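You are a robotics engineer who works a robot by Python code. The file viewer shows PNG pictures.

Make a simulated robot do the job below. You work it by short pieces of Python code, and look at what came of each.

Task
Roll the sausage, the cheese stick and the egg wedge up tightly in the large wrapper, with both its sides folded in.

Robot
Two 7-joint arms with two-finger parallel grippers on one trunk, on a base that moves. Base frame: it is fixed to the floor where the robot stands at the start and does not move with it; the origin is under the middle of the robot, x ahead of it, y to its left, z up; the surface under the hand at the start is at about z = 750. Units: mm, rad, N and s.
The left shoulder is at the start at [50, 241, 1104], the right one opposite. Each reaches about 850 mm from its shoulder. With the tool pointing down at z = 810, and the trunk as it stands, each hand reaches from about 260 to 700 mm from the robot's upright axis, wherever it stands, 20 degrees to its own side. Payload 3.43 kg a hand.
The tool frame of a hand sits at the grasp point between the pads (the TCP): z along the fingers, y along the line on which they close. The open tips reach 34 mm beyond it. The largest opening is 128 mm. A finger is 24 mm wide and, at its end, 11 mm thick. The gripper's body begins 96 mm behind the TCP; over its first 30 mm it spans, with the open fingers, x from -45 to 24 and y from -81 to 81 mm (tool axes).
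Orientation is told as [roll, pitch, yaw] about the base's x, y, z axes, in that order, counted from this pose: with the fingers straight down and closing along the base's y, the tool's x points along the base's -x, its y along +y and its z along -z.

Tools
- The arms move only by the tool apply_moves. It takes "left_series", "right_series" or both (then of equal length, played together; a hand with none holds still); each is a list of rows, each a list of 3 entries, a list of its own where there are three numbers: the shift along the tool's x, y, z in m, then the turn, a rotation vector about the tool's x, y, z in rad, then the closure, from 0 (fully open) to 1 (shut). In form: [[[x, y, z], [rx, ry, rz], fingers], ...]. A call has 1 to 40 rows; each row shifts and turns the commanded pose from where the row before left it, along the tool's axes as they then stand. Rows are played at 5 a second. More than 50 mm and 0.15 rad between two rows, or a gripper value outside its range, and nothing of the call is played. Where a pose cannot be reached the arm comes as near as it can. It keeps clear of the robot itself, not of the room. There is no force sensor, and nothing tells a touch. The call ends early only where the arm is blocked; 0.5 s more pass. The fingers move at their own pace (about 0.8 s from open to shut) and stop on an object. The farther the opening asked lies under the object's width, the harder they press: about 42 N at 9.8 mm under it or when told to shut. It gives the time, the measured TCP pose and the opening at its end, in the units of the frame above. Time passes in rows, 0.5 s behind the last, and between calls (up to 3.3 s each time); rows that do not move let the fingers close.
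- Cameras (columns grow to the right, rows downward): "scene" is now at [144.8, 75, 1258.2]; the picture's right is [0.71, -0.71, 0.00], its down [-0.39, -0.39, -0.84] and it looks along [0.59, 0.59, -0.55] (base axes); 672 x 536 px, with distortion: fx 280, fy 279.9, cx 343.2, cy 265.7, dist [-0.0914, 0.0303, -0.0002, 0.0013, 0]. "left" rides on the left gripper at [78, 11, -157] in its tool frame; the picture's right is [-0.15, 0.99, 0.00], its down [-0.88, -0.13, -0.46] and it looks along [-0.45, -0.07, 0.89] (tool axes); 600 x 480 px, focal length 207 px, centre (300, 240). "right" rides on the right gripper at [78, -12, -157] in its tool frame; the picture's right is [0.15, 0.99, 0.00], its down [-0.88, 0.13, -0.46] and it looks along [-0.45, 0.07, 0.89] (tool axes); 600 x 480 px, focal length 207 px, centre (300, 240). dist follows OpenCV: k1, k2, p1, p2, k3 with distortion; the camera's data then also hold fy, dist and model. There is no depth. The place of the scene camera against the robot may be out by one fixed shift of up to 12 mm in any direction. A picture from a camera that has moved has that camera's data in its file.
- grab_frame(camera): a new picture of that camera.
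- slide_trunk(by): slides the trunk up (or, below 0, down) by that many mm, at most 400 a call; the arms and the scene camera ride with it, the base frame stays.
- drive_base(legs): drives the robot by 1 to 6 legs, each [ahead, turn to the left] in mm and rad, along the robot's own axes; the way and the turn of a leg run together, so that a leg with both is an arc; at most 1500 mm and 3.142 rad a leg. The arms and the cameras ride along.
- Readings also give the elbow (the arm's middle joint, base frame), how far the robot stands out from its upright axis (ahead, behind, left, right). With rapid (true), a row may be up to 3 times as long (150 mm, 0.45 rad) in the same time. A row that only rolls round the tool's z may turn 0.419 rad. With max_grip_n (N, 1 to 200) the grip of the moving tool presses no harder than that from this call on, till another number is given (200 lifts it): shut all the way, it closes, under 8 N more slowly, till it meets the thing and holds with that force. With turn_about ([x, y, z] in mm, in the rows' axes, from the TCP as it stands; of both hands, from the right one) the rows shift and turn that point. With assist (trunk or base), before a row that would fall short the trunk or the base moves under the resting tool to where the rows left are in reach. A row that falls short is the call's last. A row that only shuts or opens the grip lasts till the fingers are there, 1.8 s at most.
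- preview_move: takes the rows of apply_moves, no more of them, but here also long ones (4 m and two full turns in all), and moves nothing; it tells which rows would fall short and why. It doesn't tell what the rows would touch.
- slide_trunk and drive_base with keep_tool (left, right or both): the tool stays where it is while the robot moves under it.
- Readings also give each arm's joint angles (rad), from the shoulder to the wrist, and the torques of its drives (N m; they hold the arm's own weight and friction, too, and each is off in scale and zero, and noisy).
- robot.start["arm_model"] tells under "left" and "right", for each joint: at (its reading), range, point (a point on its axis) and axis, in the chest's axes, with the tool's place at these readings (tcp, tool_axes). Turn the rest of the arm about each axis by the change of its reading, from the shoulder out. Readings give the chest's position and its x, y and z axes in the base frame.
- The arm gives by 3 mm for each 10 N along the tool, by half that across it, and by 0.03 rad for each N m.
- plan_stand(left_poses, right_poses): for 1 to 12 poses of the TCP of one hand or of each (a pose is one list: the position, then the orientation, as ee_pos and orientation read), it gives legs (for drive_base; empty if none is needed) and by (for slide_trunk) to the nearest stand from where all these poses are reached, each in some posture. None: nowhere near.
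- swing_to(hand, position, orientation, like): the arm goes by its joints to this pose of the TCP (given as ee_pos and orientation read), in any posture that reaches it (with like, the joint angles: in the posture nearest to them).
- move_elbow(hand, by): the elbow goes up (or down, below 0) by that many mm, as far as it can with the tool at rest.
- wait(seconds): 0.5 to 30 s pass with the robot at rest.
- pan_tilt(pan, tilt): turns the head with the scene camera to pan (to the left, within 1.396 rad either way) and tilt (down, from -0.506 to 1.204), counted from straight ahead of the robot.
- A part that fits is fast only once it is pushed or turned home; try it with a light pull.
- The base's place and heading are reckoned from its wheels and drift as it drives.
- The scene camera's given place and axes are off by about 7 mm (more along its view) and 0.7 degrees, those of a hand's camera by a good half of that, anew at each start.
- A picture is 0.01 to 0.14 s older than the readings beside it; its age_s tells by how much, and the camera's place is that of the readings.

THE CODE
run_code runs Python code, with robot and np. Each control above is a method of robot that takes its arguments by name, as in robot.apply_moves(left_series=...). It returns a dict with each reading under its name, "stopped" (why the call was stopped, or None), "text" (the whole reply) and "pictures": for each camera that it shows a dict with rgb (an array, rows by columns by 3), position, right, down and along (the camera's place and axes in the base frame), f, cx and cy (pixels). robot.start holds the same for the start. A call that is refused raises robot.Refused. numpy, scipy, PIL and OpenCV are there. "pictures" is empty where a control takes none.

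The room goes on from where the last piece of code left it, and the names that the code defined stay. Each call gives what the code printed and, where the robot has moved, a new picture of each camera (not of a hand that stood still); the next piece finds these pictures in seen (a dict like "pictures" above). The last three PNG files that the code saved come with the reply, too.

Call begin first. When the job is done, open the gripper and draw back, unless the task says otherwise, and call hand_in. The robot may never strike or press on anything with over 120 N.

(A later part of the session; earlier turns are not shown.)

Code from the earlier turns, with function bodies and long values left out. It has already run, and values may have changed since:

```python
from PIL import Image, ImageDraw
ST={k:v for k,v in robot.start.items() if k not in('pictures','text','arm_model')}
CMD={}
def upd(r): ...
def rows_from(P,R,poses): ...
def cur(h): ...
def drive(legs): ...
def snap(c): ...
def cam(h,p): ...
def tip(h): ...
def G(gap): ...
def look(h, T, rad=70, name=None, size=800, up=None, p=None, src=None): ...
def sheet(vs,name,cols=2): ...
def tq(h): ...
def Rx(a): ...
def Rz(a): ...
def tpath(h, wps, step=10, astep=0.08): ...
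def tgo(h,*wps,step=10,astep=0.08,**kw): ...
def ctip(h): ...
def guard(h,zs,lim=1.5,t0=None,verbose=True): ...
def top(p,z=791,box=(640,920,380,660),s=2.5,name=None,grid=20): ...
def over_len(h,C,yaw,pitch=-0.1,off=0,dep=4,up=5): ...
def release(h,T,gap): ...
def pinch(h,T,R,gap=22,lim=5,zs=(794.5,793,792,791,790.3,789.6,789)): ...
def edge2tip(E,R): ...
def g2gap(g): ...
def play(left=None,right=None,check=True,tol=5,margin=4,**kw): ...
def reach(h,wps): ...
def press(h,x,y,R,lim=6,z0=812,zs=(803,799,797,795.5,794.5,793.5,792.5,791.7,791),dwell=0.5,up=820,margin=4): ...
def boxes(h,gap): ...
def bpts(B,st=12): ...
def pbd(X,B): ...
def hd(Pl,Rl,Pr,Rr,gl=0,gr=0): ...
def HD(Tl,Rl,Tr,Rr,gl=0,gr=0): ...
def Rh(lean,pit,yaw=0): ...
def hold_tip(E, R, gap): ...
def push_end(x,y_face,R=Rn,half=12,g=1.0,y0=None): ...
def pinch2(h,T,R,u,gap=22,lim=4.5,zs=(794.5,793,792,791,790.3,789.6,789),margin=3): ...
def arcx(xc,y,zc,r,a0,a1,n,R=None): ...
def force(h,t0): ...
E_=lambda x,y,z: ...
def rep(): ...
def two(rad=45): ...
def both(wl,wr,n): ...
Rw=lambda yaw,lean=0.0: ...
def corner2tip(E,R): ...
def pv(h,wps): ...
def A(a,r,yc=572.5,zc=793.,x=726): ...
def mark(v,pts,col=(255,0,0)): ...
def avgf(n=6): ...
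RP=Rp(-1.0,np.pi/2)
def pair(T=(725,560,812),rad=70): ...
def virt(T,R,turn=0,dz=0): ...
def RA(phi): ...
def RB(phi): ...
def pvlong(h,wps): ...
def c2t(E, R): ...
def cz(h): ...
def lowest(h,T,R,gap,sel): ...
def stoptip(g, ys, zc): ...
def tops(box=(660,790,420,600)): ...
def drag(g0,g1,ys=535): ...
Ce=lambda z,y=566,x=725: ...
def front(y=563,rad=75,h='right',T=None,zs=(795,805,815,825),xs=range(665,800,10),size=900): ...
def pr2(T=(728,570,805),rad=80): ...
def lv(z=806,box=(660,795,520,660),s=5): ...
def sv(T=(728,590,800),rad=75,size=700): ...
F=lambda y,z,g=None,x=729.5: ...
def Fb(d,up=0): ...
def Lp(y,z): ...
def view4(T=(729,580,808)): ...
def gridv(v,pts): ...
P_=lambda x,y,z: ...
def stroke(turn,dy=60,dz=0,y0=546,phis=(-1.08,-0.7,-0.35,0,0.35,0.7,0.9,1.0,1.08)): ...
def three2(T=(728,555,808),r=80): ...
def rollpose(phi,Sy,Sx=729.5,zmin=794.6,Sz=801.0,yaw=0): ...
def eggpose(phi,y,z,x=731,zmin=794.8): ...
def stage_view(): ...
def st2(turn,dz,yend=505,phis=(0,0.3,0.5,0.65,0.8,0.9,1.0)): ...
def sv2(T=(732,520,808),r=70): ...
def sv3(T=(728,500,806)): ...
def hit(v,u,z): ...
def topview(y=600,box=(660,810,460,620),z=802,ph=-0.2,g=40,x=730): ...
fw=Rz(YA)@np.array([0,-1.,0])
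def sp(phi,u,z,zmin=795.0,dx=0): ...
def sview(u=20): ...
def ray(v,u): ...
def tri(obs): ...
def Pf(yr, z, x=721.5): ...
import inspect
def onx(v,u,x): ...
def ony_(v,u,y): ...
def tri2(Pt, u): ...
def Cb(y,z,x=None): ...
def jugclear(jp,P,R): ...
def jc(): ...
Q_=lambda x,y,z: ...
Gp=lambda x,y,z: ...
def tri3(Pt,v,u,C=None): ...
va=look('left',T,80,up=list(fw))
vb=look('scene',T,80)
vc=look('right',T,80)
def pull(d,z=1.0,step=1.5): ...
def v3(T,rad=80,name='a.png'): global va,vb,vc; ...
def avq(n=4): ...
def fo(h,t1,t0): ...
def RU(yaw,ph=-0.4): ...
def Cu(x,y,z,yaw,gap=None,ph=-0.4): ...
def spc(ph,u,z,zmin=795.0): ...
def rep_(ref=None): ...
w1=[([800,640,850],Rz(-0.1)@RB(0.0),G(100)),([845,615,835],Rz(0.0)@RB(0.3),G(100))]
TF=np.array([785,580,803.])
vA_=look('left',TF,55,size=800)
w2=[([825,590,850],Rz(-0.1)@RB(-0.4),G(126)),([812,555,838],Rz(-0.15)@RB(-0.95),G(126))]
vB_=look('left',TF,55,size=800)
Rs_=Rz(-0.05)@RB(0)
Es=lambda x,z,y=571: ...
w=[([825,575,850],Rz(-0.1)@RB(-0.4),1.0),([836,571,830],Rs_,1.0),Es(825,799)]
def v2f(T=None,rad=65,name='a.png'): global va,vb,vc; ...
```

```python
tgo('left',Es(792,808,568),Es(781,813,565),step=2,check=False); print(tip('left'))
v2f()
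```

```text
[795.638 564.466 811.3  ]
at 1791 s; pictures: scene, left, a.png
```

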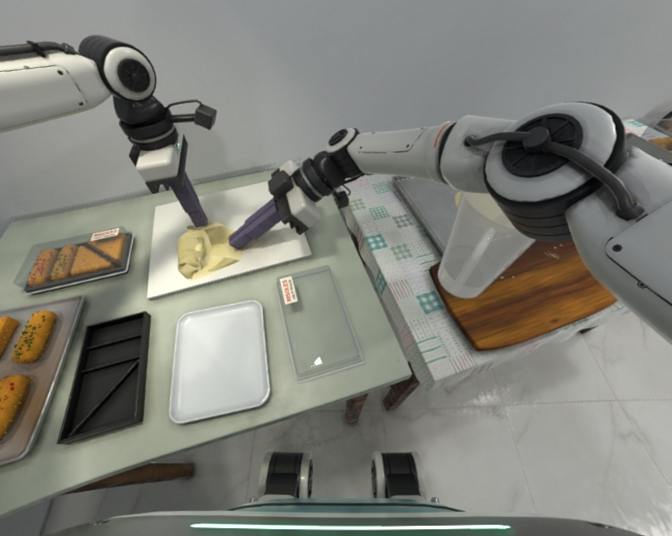

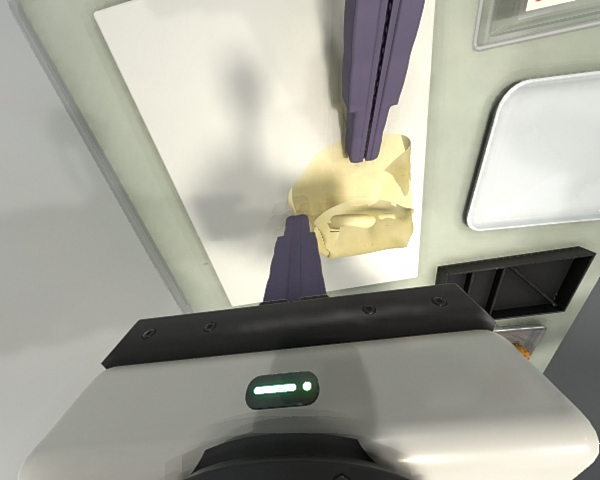

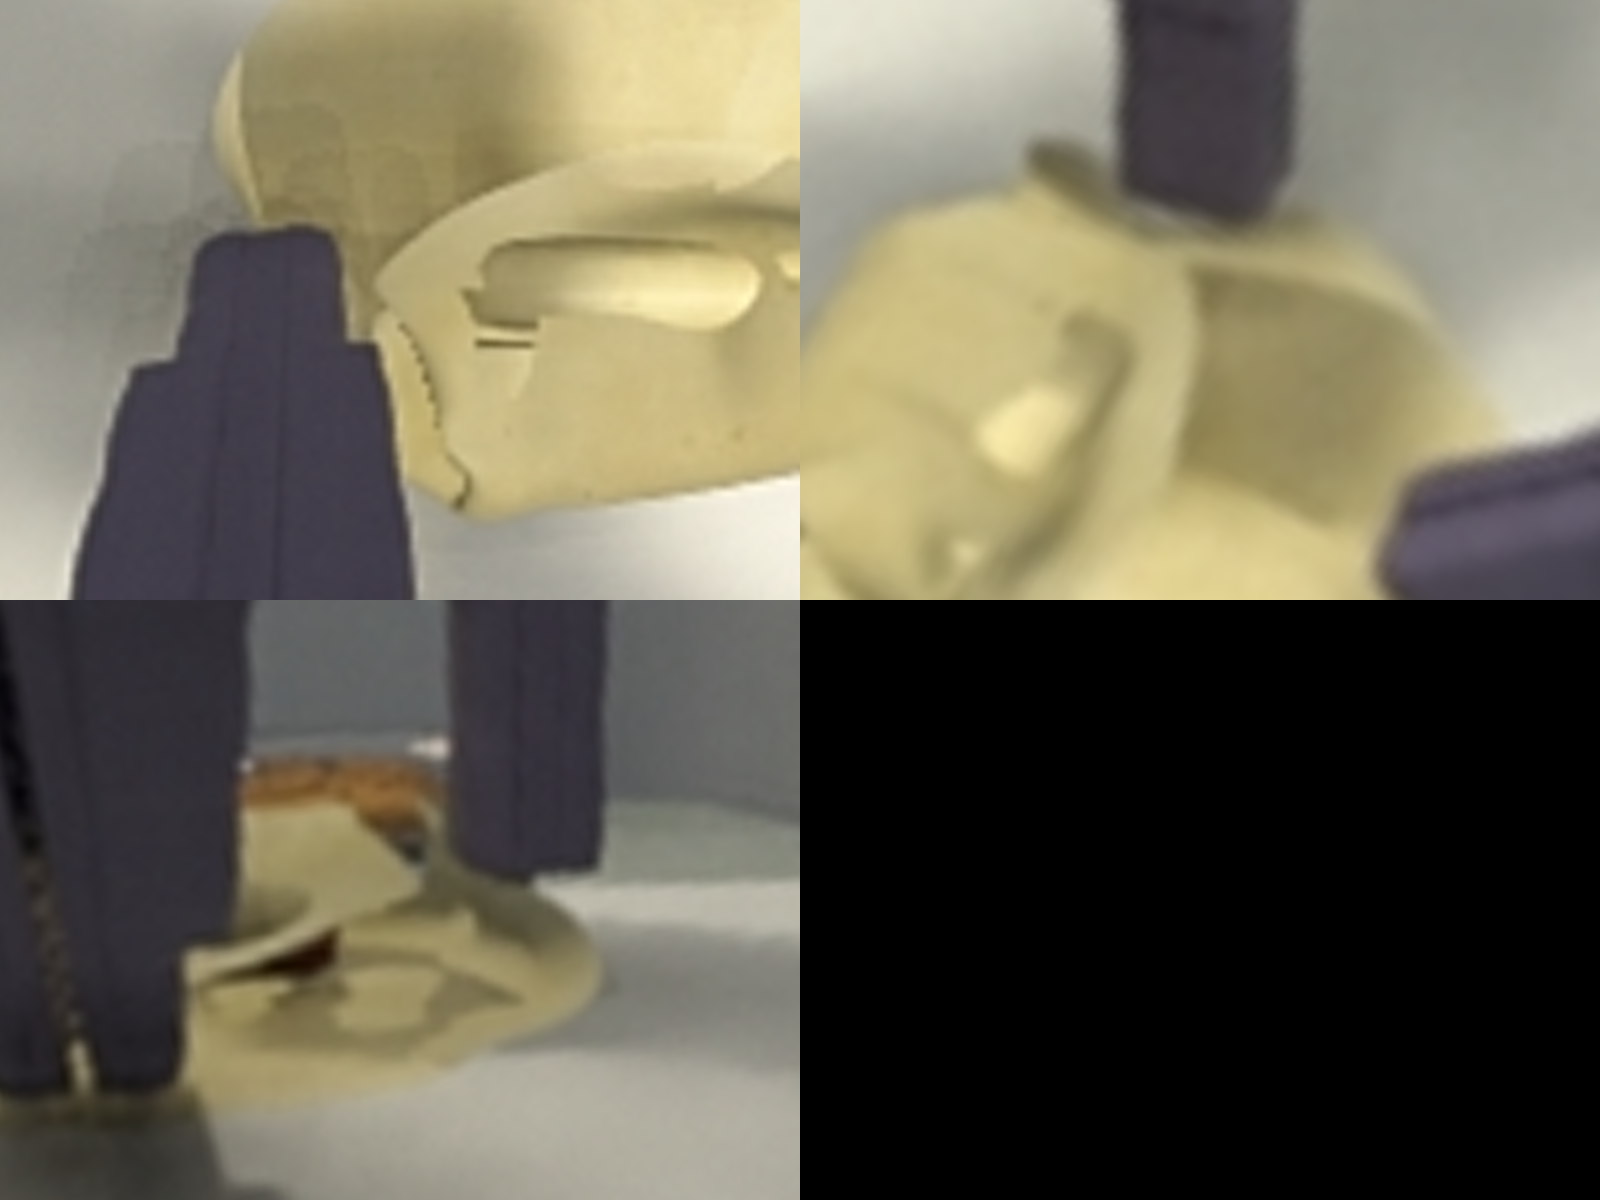

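```python
tgo('left',Es(768,810,557),Es(755,808,551),step=2,check=False); print(tip('left'),ctip('left'))
v2f([765,560,806])
```

```text
[767.537 551.066 804.5  ] [766. 551. 808.]
at 1794 s; pictures: scene, left, a.png
```

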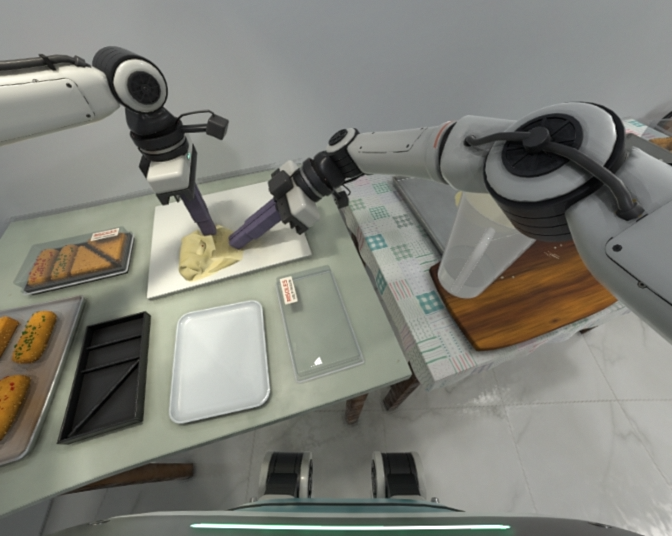

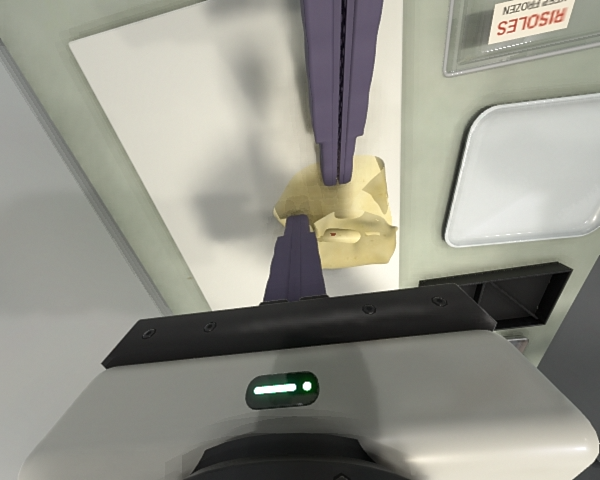

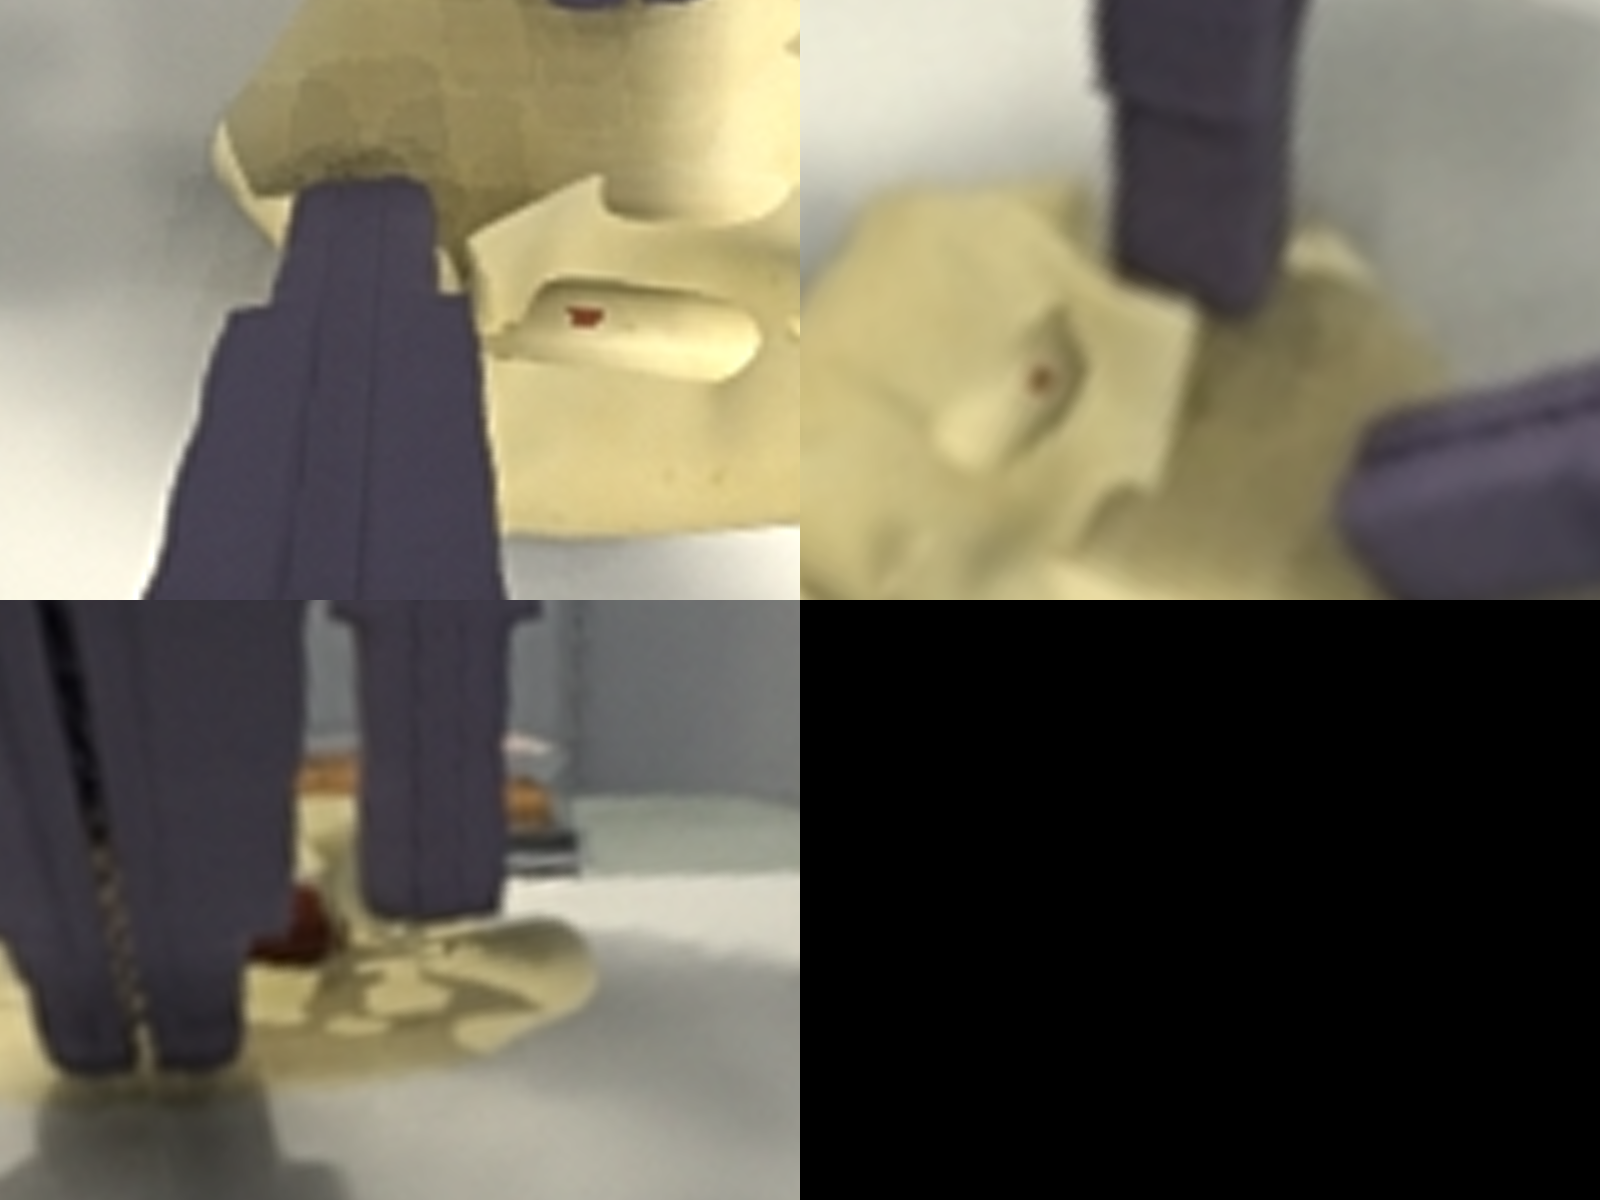

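```python
pl_=cam('left',snap('left')); print(pl_['position'])
top(pl_,800,(650,820,485,635),5.5,None,10).save('b.png')
Image.fromarray(look('scene',(735,565,806),75,size=1000)['rgb']).save('a.png')
```

```text
[ 751.813  468.812 1001.08 ]
at 1794 s; pictures: b.png, a.png
```

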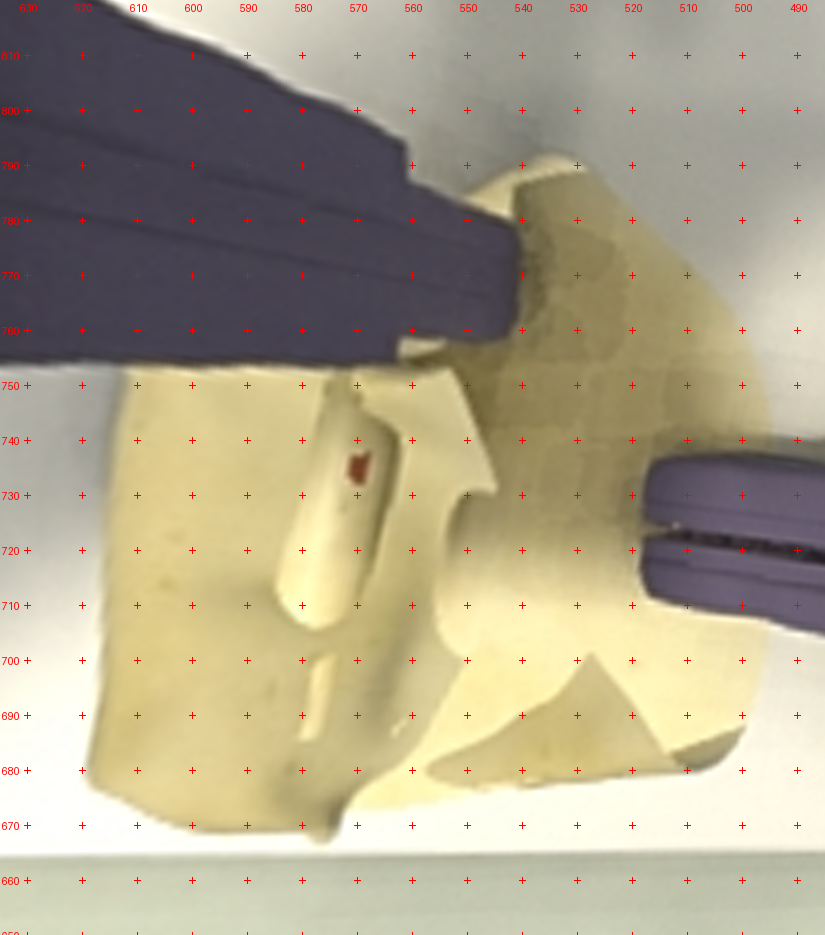

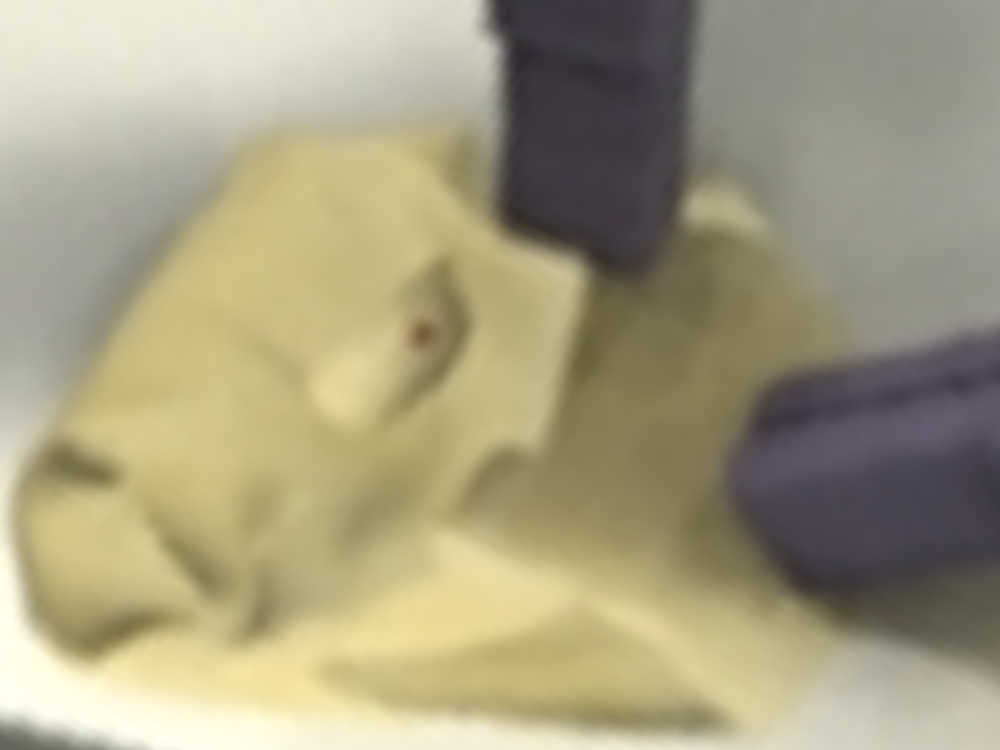

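```python
CMD.pop('left'); T=tip('left')
tgo('left',([772,549,803],Rs_),step=2,check=False); t0=tq('left'); print(tip('left'))
guard('left',[800,798,796.5,795.5,794.5,793.5,792.7,792],lim=5,t0=t0); upd(robot.wait(seconds=1.5))
v2f([765,560,806],name='c.png')
T=ctip('left'); tgo('left',([T[0]+2,T[1],812],Rs_),([T[0],T[1]+10,845],Rs_),step=5,check=False)
CMD.pop('left')
pl=topview(640,(650,820,485,635),803)
```

```text
[771.604 548.468 803.2  ]
guard [(800.0, 801.2, -0.1), (798.0, 798.0, 0.1), (796.5, 798.2, 0.6), (795.5, 795.8, 0.2), (794.5, 794.5, 0.3), (793.5, 794.1, 0.9), (792.7, 794.0, 2.7), (792.0, 794.0, 3.0)]
[ 718.836  598.322 1060.324]
at 1806 s; pictures: scene, left, c.png, b.png, a.png
```

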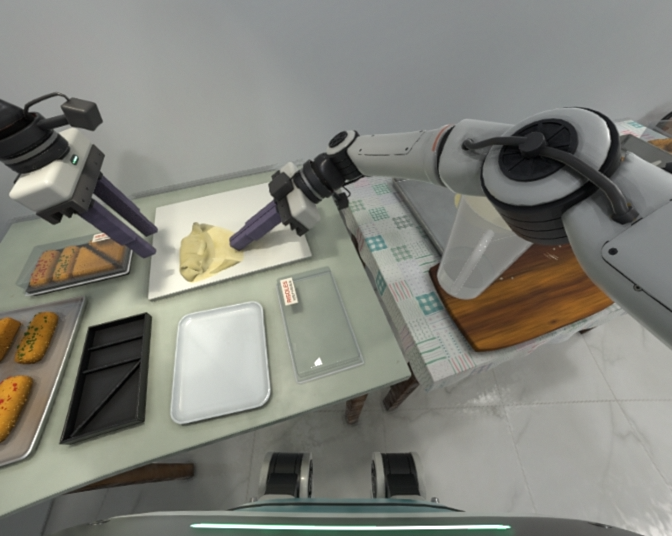

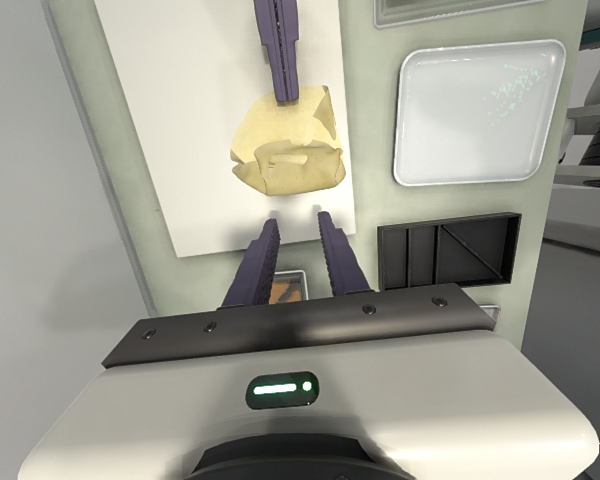

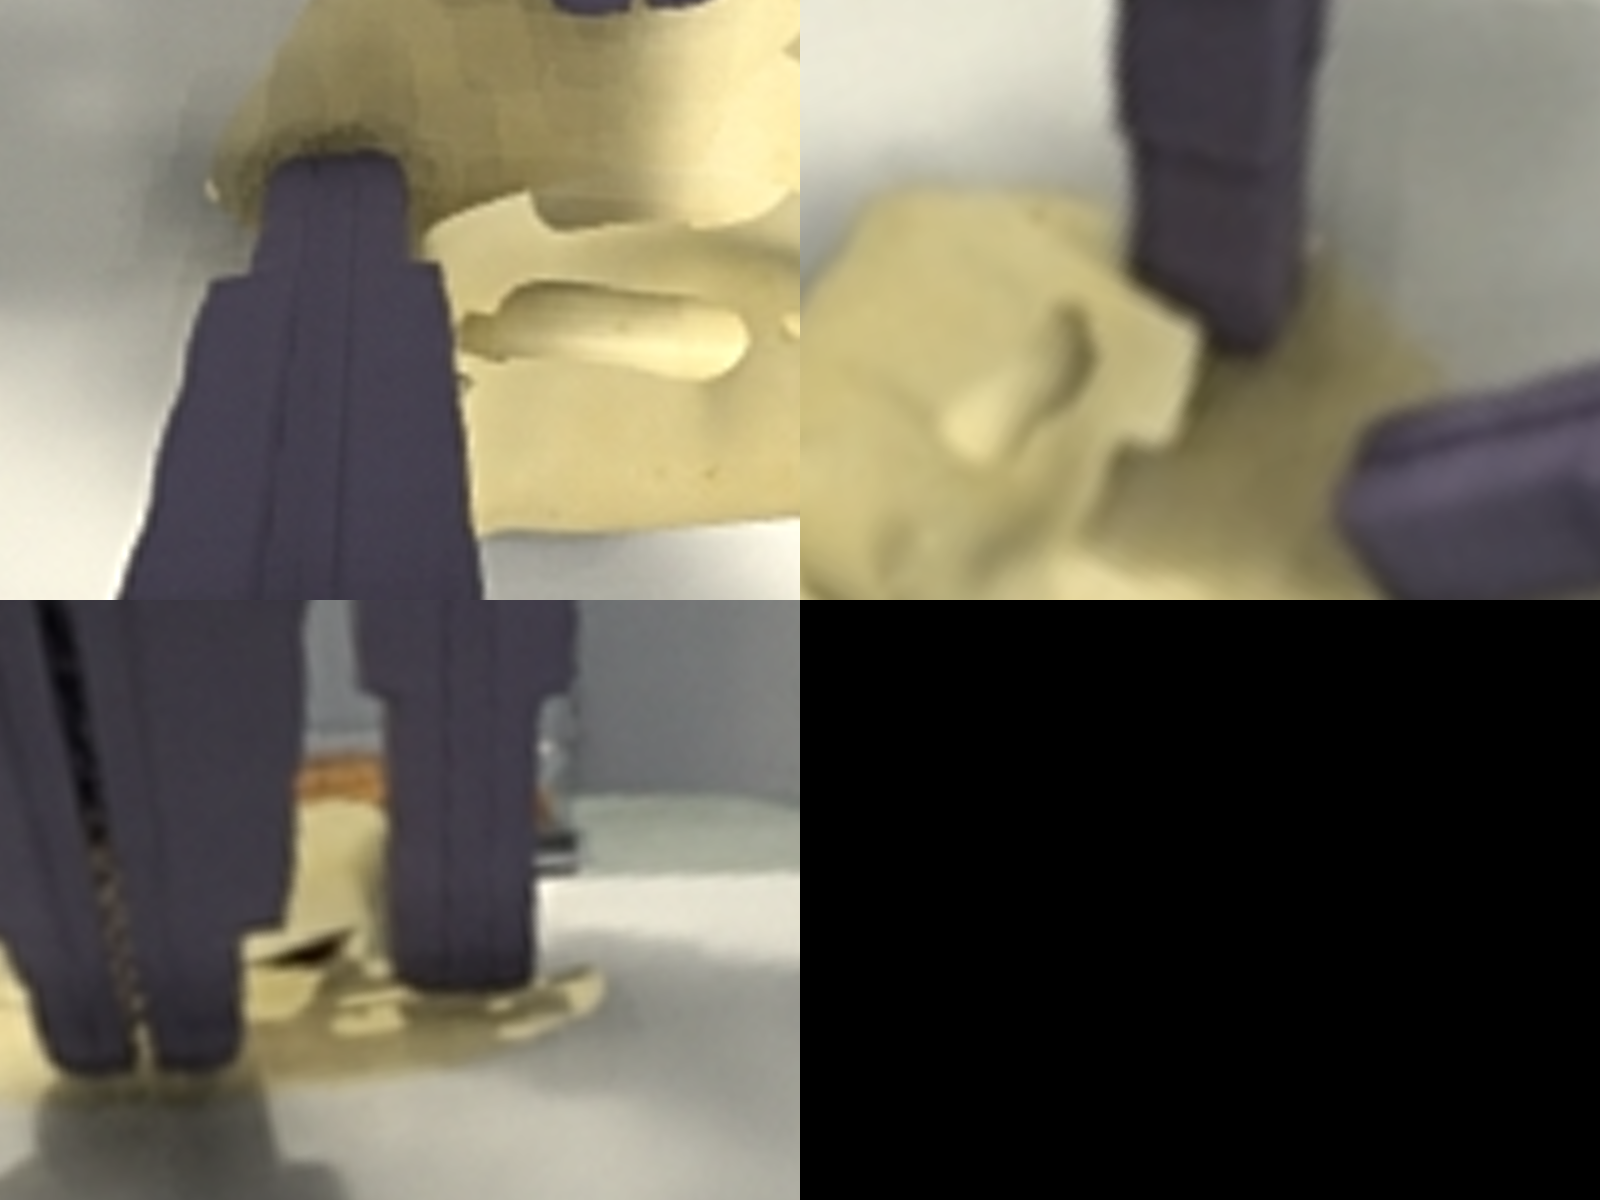

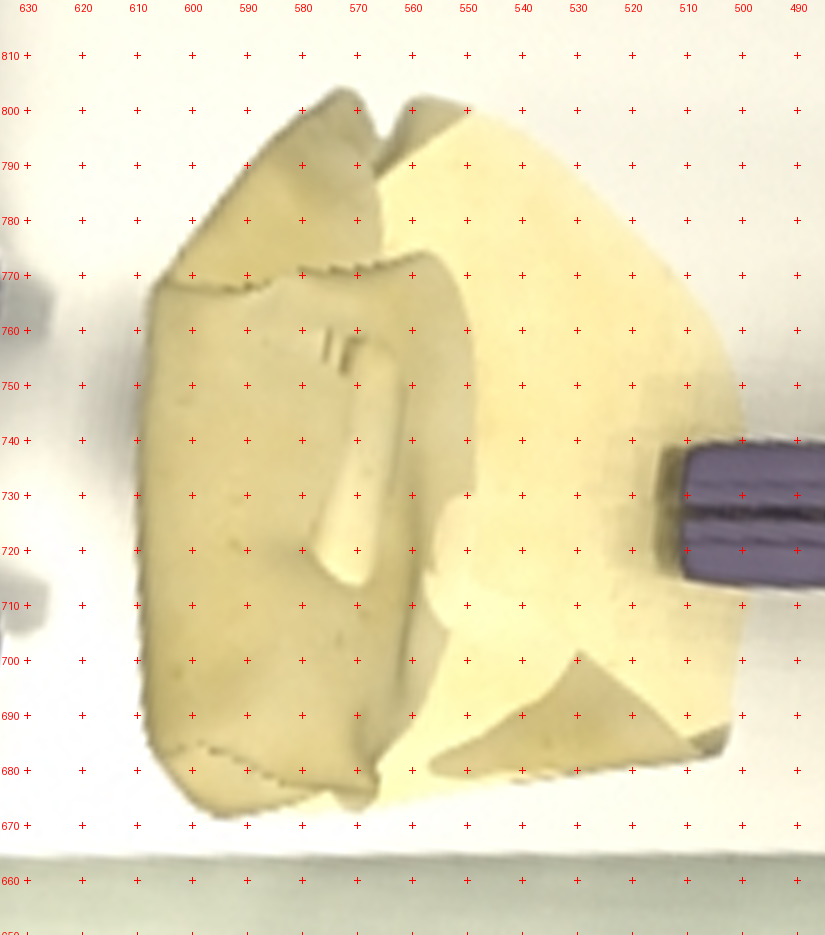

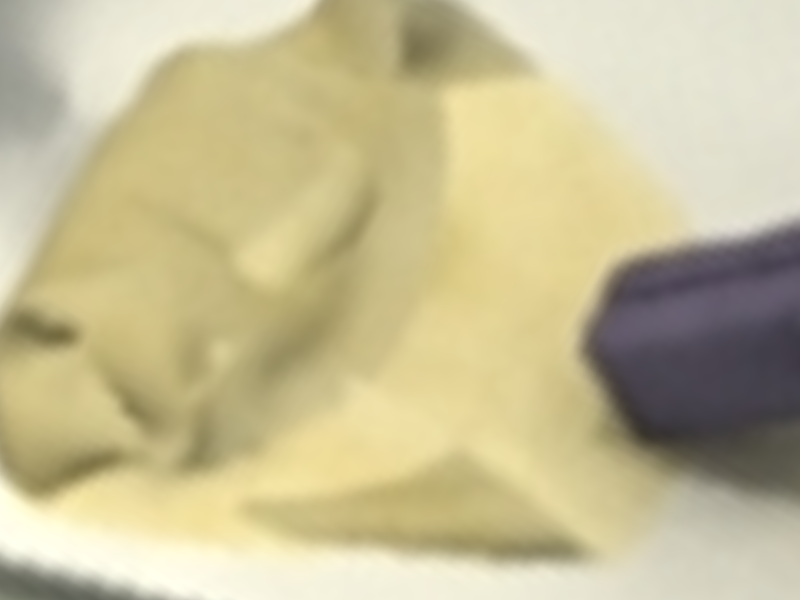

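```python
TF=np.array([792,558,802.])
vr_=look('right',TF,35,size=800); vs_=look('scene',TF,35,size=800); vl_=look('left',TF,35,size=800,up=list(fw),p=pl)
sheet([vr_,vs_,vl_],'a.png')
for ya in (-0.04,-0.15,-0.25):
    Rq_=Rz(ya)@RP
    print(ya,pvlong('right',[(corner2tip([760,520,830],Rq_),Rq_),(corner2tip([803,549,810],Rq_),Rq_),(corner2tip([803,549,793],Rq_),Rq_),(corner2tip([750,549,796],Rq_),Rq_)])[:260])
```

```text
-0.04 right hand would fall short: row 1, 2, 3, 4 (row 1: the arm would meet the robot's body; short by 29.0 mm and 0.0 rad; the last pose is in reach with the trunk moved by -150.0 mm; with assist the robot looks for a place from which the rows are in reach)
-0.15 right hand would fall short: row 2, 3, 4 (row 2: the arm would meet the robot's body; short by 50.0 mm and 0.0 rad; another posture of the arm reaches the last pose; with assist the robot looks for a place from which the rows are in reach)
-0.25 right hand would fall short: row 2, 3, 4 (row 2: the arm would meet the robot's body; short by 31.0 mm and 0.0 rad; another posture of the arm reaches the last pose; with assist the robot looks for a place from which the rows are in reach)
at 1806 s; pictures: scene, a.png
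```

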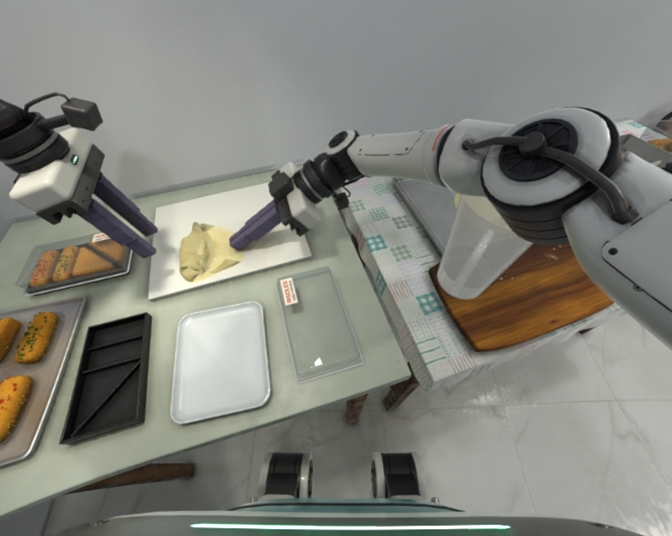

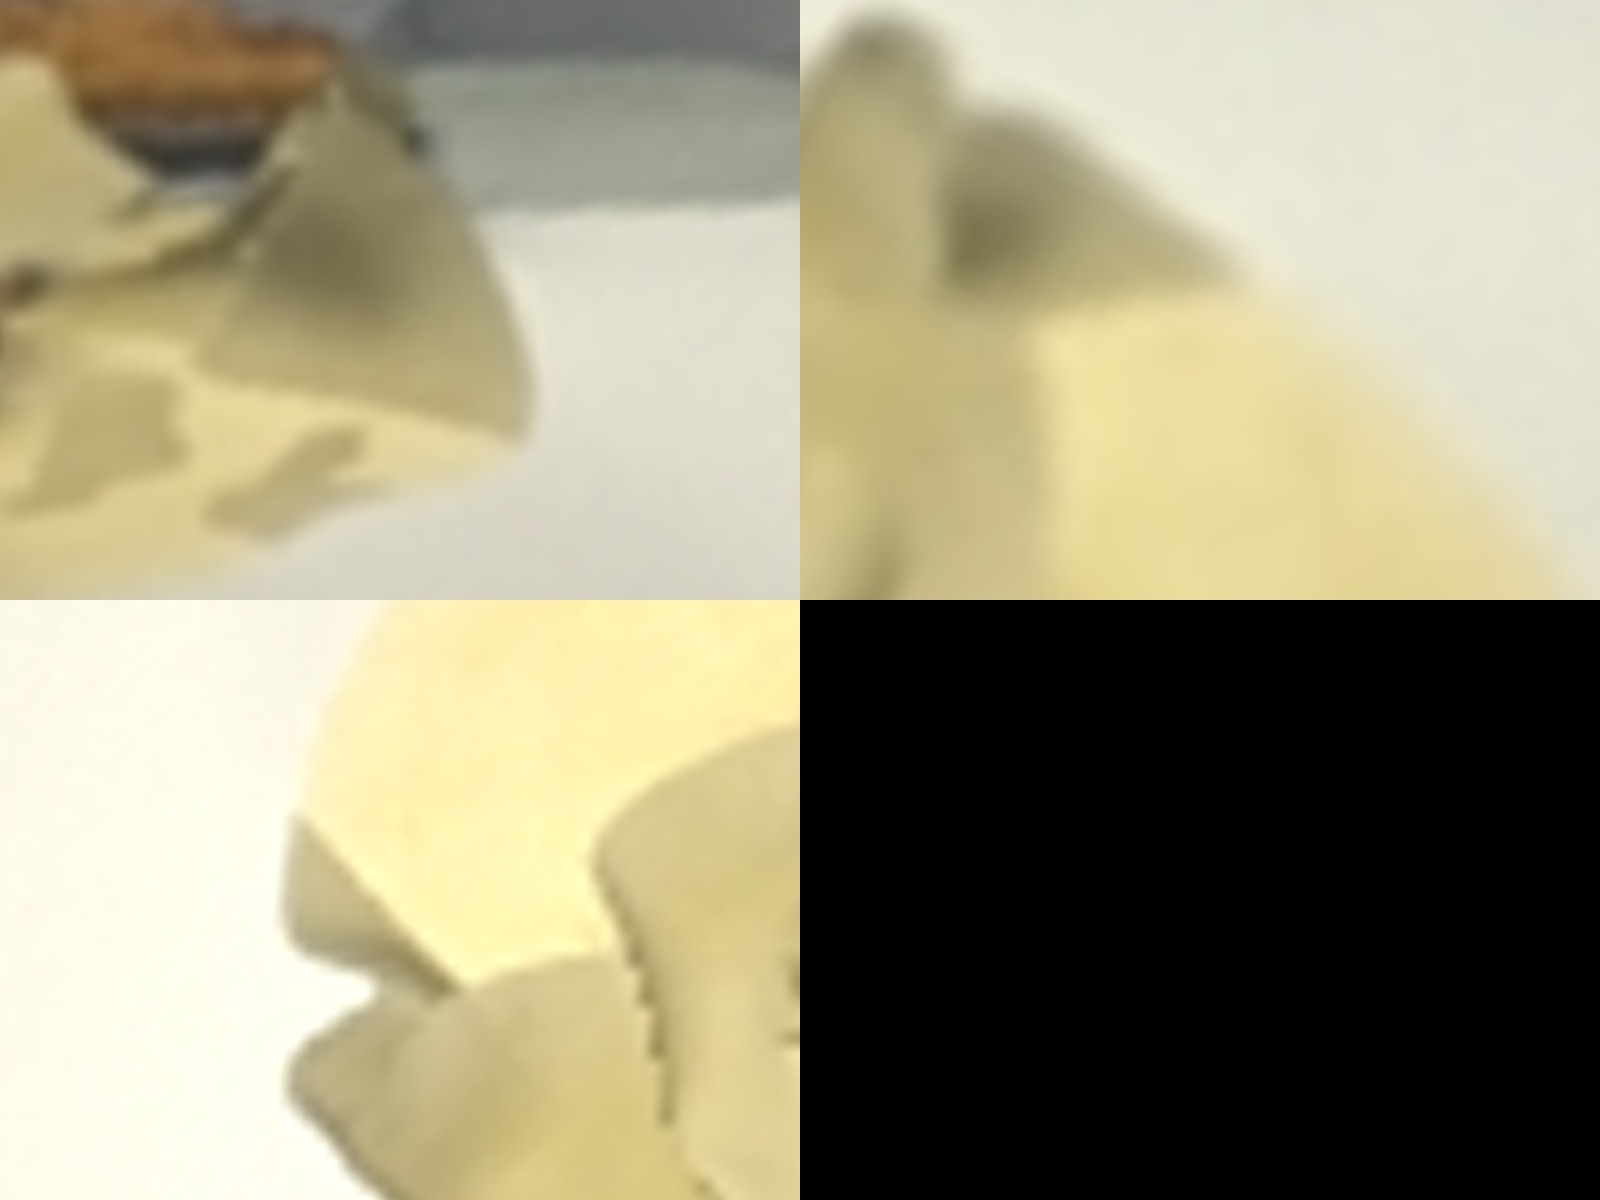

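```python
print(ST['robot x, y, heading'],ST['chest position'],ST['trunk travel left (down, up)'],ST['stands out'])
B_=np.array([*ST['robot x, y, heading'][:2],0.])
def emu(T,R,d,dz=0): M=Rz(-d); return (B_+M@(np.array(T,float)-B_)-np.array([0,0,dz]),M@R)
def pvl(h,wps,n=30):
    P,R=cur(h); pts=tpath(h,wps,n,0.14)
    t=robot.preview_move(**{h+'_series':rows_from(P,R,pts[:40])})['text']; return '%d rows: '%len(pts)+t[:170]
for d in (0.1,0.16,0.22):
    for ya in (-0.04,-0.2):
        Rq_=Rz(ya)@RP
        w=[emu(corner2tip(c,Rq_),Rq_,d) for c in ([740,520,835],[803,549,815],[803,549,793],[750,549,796],[750,525,796])]
        print(d,ya,pvl('right',w))
```

```text
[179.6, 476.0, -0.33] [175.9, 481.0, 1106.3] [-270.0, 131.0] [619.0, 280.0, 583.0, 302.0]
0.1 -0.04 10 rows: right hand would fall short: row 5, 6, 7 (row 5: joint 5 at its end (1 is at the shoulder); short by 15.0 mm and 0.0 rad; another posture of the arm reaches the last pose
0.1 -0.2 10 rows: right hand would fall short: row 6, 7 (row 6: the arm is stretched; short by 6.0 mm and 0.0 rad; another posture of the arm reaches the last pose; with assist the robot l
0.16 -0.04 10 rows: right hand would fall short: row 6, 7 (row 6: joint 5 at its end (1 is at the shoulder); short by 24.0 mm and 0.0 rad; another posture of the arm reaches the last pose; w
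0.16 -0.2 10 rows: every row is in reach
0.22 -0.04 11 rows: right hand would fall short: row 7, 8 (row 7: joint 5 at its end (1 is at the shoulder); short by 10.0 mm and 0.0 rad; another posture of the arm reaches the last pose; w
0.22 -0.2 11 rows: every row is in reach
at 1806 s; pictures: scene
```

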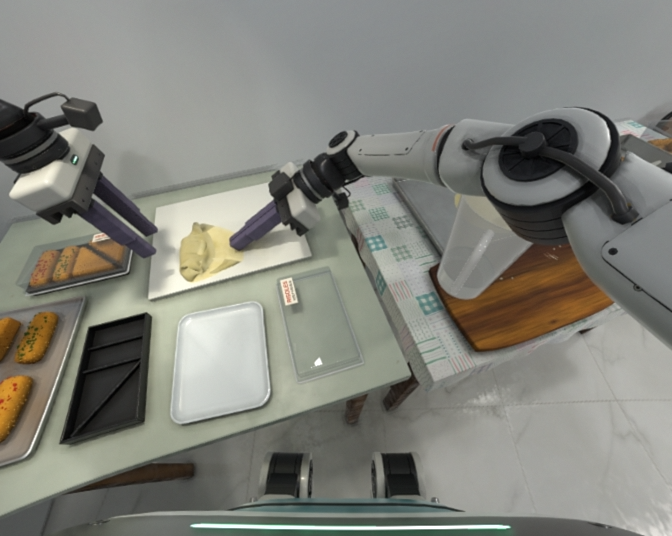

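```python
for d in (0.05,0.08,0.11):
    for ya in (-0.1,-0.2):
        Rq_=Rz(ya)@RP
        w=[emu(corner2tip(c,Rq_),Rq_,d) for c in ([740,505,830],[785,530,815],[785,530,797],[755,533,793],[755,505,800])]
        print(d,ya,pvl('right',w))
```

```text
0.05 -0.1 8 rows: right hand would fall short: row 4, 5 (row 4: the arm would meet the robot's body; short by 19.0 mm and 0.0 rad; another posture of the arm reaches the last pose; with as
0.05 -0.2 8 rows: right hand would fall short: row 5 (row 5: the arm would meet the robot's body; short by 9.0 mm and 0.0 rad; another posture of the arm reaches the last pose; with assist
0.08 -0.1 8 rows: right hand would fall short: row 4, 5 (row 4: the arm would meet the robot's body; short by 11.0 mm and 0.0 rad; another posture of the arm reaches the last pose; with as
0.08 -0.2 8 rows: every row is in reach
0.11 -0.1 9 rows: right hand would fall short: row 6 (row 6: joint 5 at its end (1 is at the shoulder); short by 10.0 mm and 0.0 rad; another posture of the arm reaches the last pose; with
0.11 -0.2 9 rows: every row is in reach
at 1806 s; pictures: scene
```

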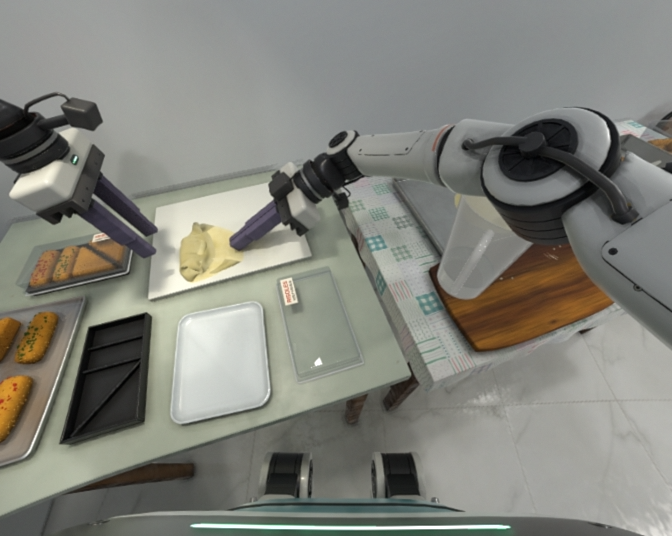

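```python
CMD.pop('right',None)
RQ=Rz(-0.2)@RP
tgo('right',(corner2tip([725,501,803],Rz(-0.06)@RP),Rz(-0.06)@RP),Q_(745,470,870),step=8)
tgo('left',([740,600,875],RB(-0.2)),step=12)
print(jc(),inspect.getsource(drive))
r=upd(robot.drive_base(legs=[[0,0.10]])); CMD.clear(); print(r['stopped'],ST['robot x, y, heading'],tip('right'),tip('left'))
tgo('right',Q_(735,485,840),step=10); print(jc())
pl=topview(640,(650,820,485,635),803)
```

```text
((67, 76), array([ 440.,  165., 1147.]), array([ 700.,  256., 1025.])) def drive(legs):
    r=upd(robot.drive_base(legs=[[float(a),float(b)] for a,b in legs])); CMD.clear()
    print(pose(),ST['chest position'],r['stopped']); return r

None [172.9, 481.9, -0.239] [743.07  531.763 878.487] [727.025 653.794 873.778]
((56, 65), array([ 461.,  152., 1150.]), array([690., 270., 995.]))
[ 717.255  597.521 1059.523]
at 1814 s; pictures: scene, right, b.png, a.png
```

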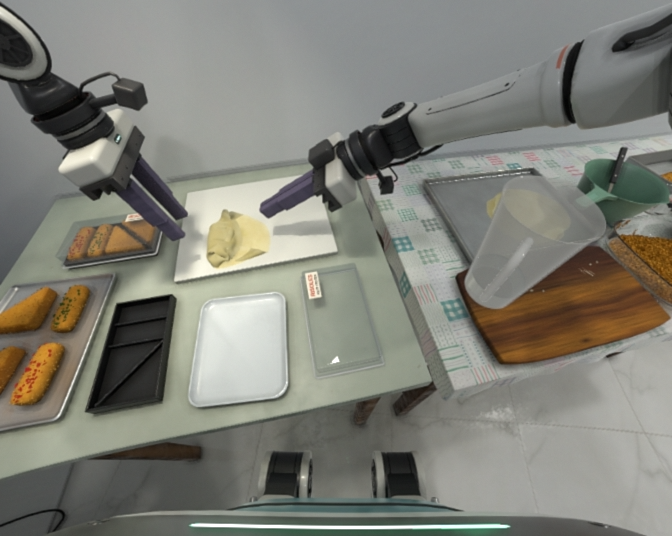

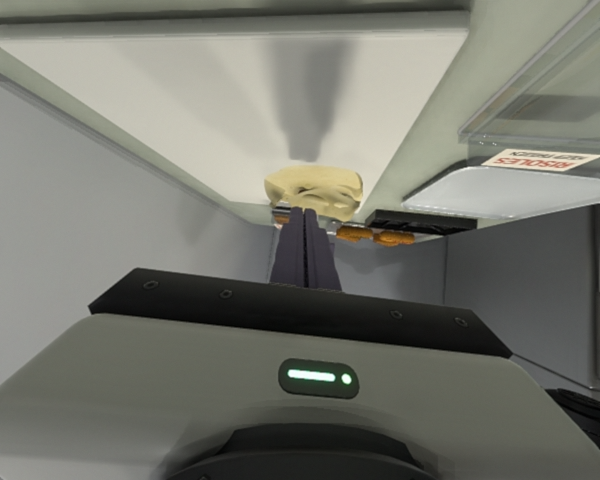

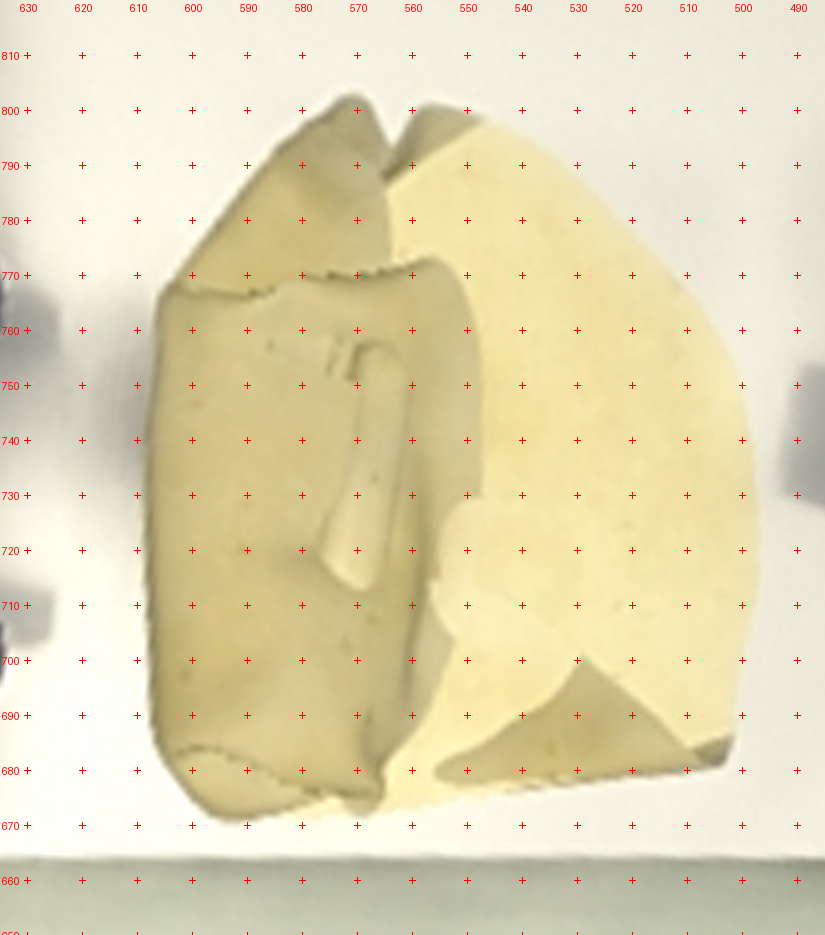

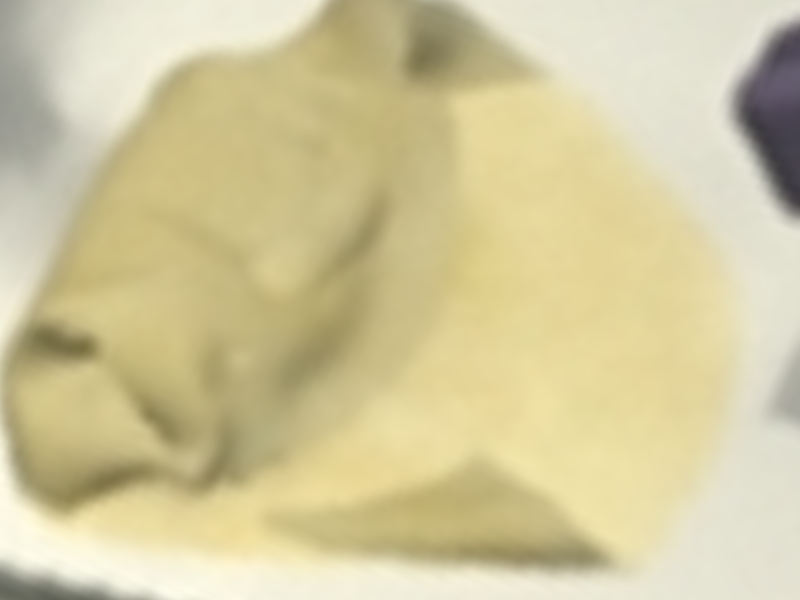

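```python
RQ=Rz(-0.15)@RP
tgo('right',Q_(722,505,812),Q_(721,511,799),step=6); print(jc())
tR0=tq('right'); zt=ctip('right')[2]
guard('right',[zt-3,zt-5,zt-6,zt-7,zt-8,zt-9],lim=3.5,t0=tR0); print(cz('right'),jc()); tR1=tq('right')
Rk_=Rz(-0.15)@RB(0)
tgo('left',([790,575,850],Rk_,G(28)),([799,553,828],Rk_,G(28)),step=10,max_grip_n=200)
print(tip('left')-ctip('left')); 
tgo('left',([799,553,806],Rk_),step=4,check=False); print(tip('left')-ctip('left'))
v2f([790,555,803],50)
```

```text
((37, 79), array([ 469.,  170., 1119.]), array([688., 295., 955.]))
guard [(806.0976518176948, 805.5, -0.3), (804.0976518176948, 804.6, -0.1), (803.0976518176948, 803.6, 0.3), (802.0976518176948, 803.5, 0.6), (801.0976518176948, 803.5, 3.8)]
[722.471 512.37  793.399] ((33, 80), array([ 469.,  171., 1114.]), array([688., 294., 949.]))
[-0.611 -0.752  0.8  ]
[-0.811  0.548 -0.1  ]
at 1824 s; pictures: scene, right, left, a.png
```

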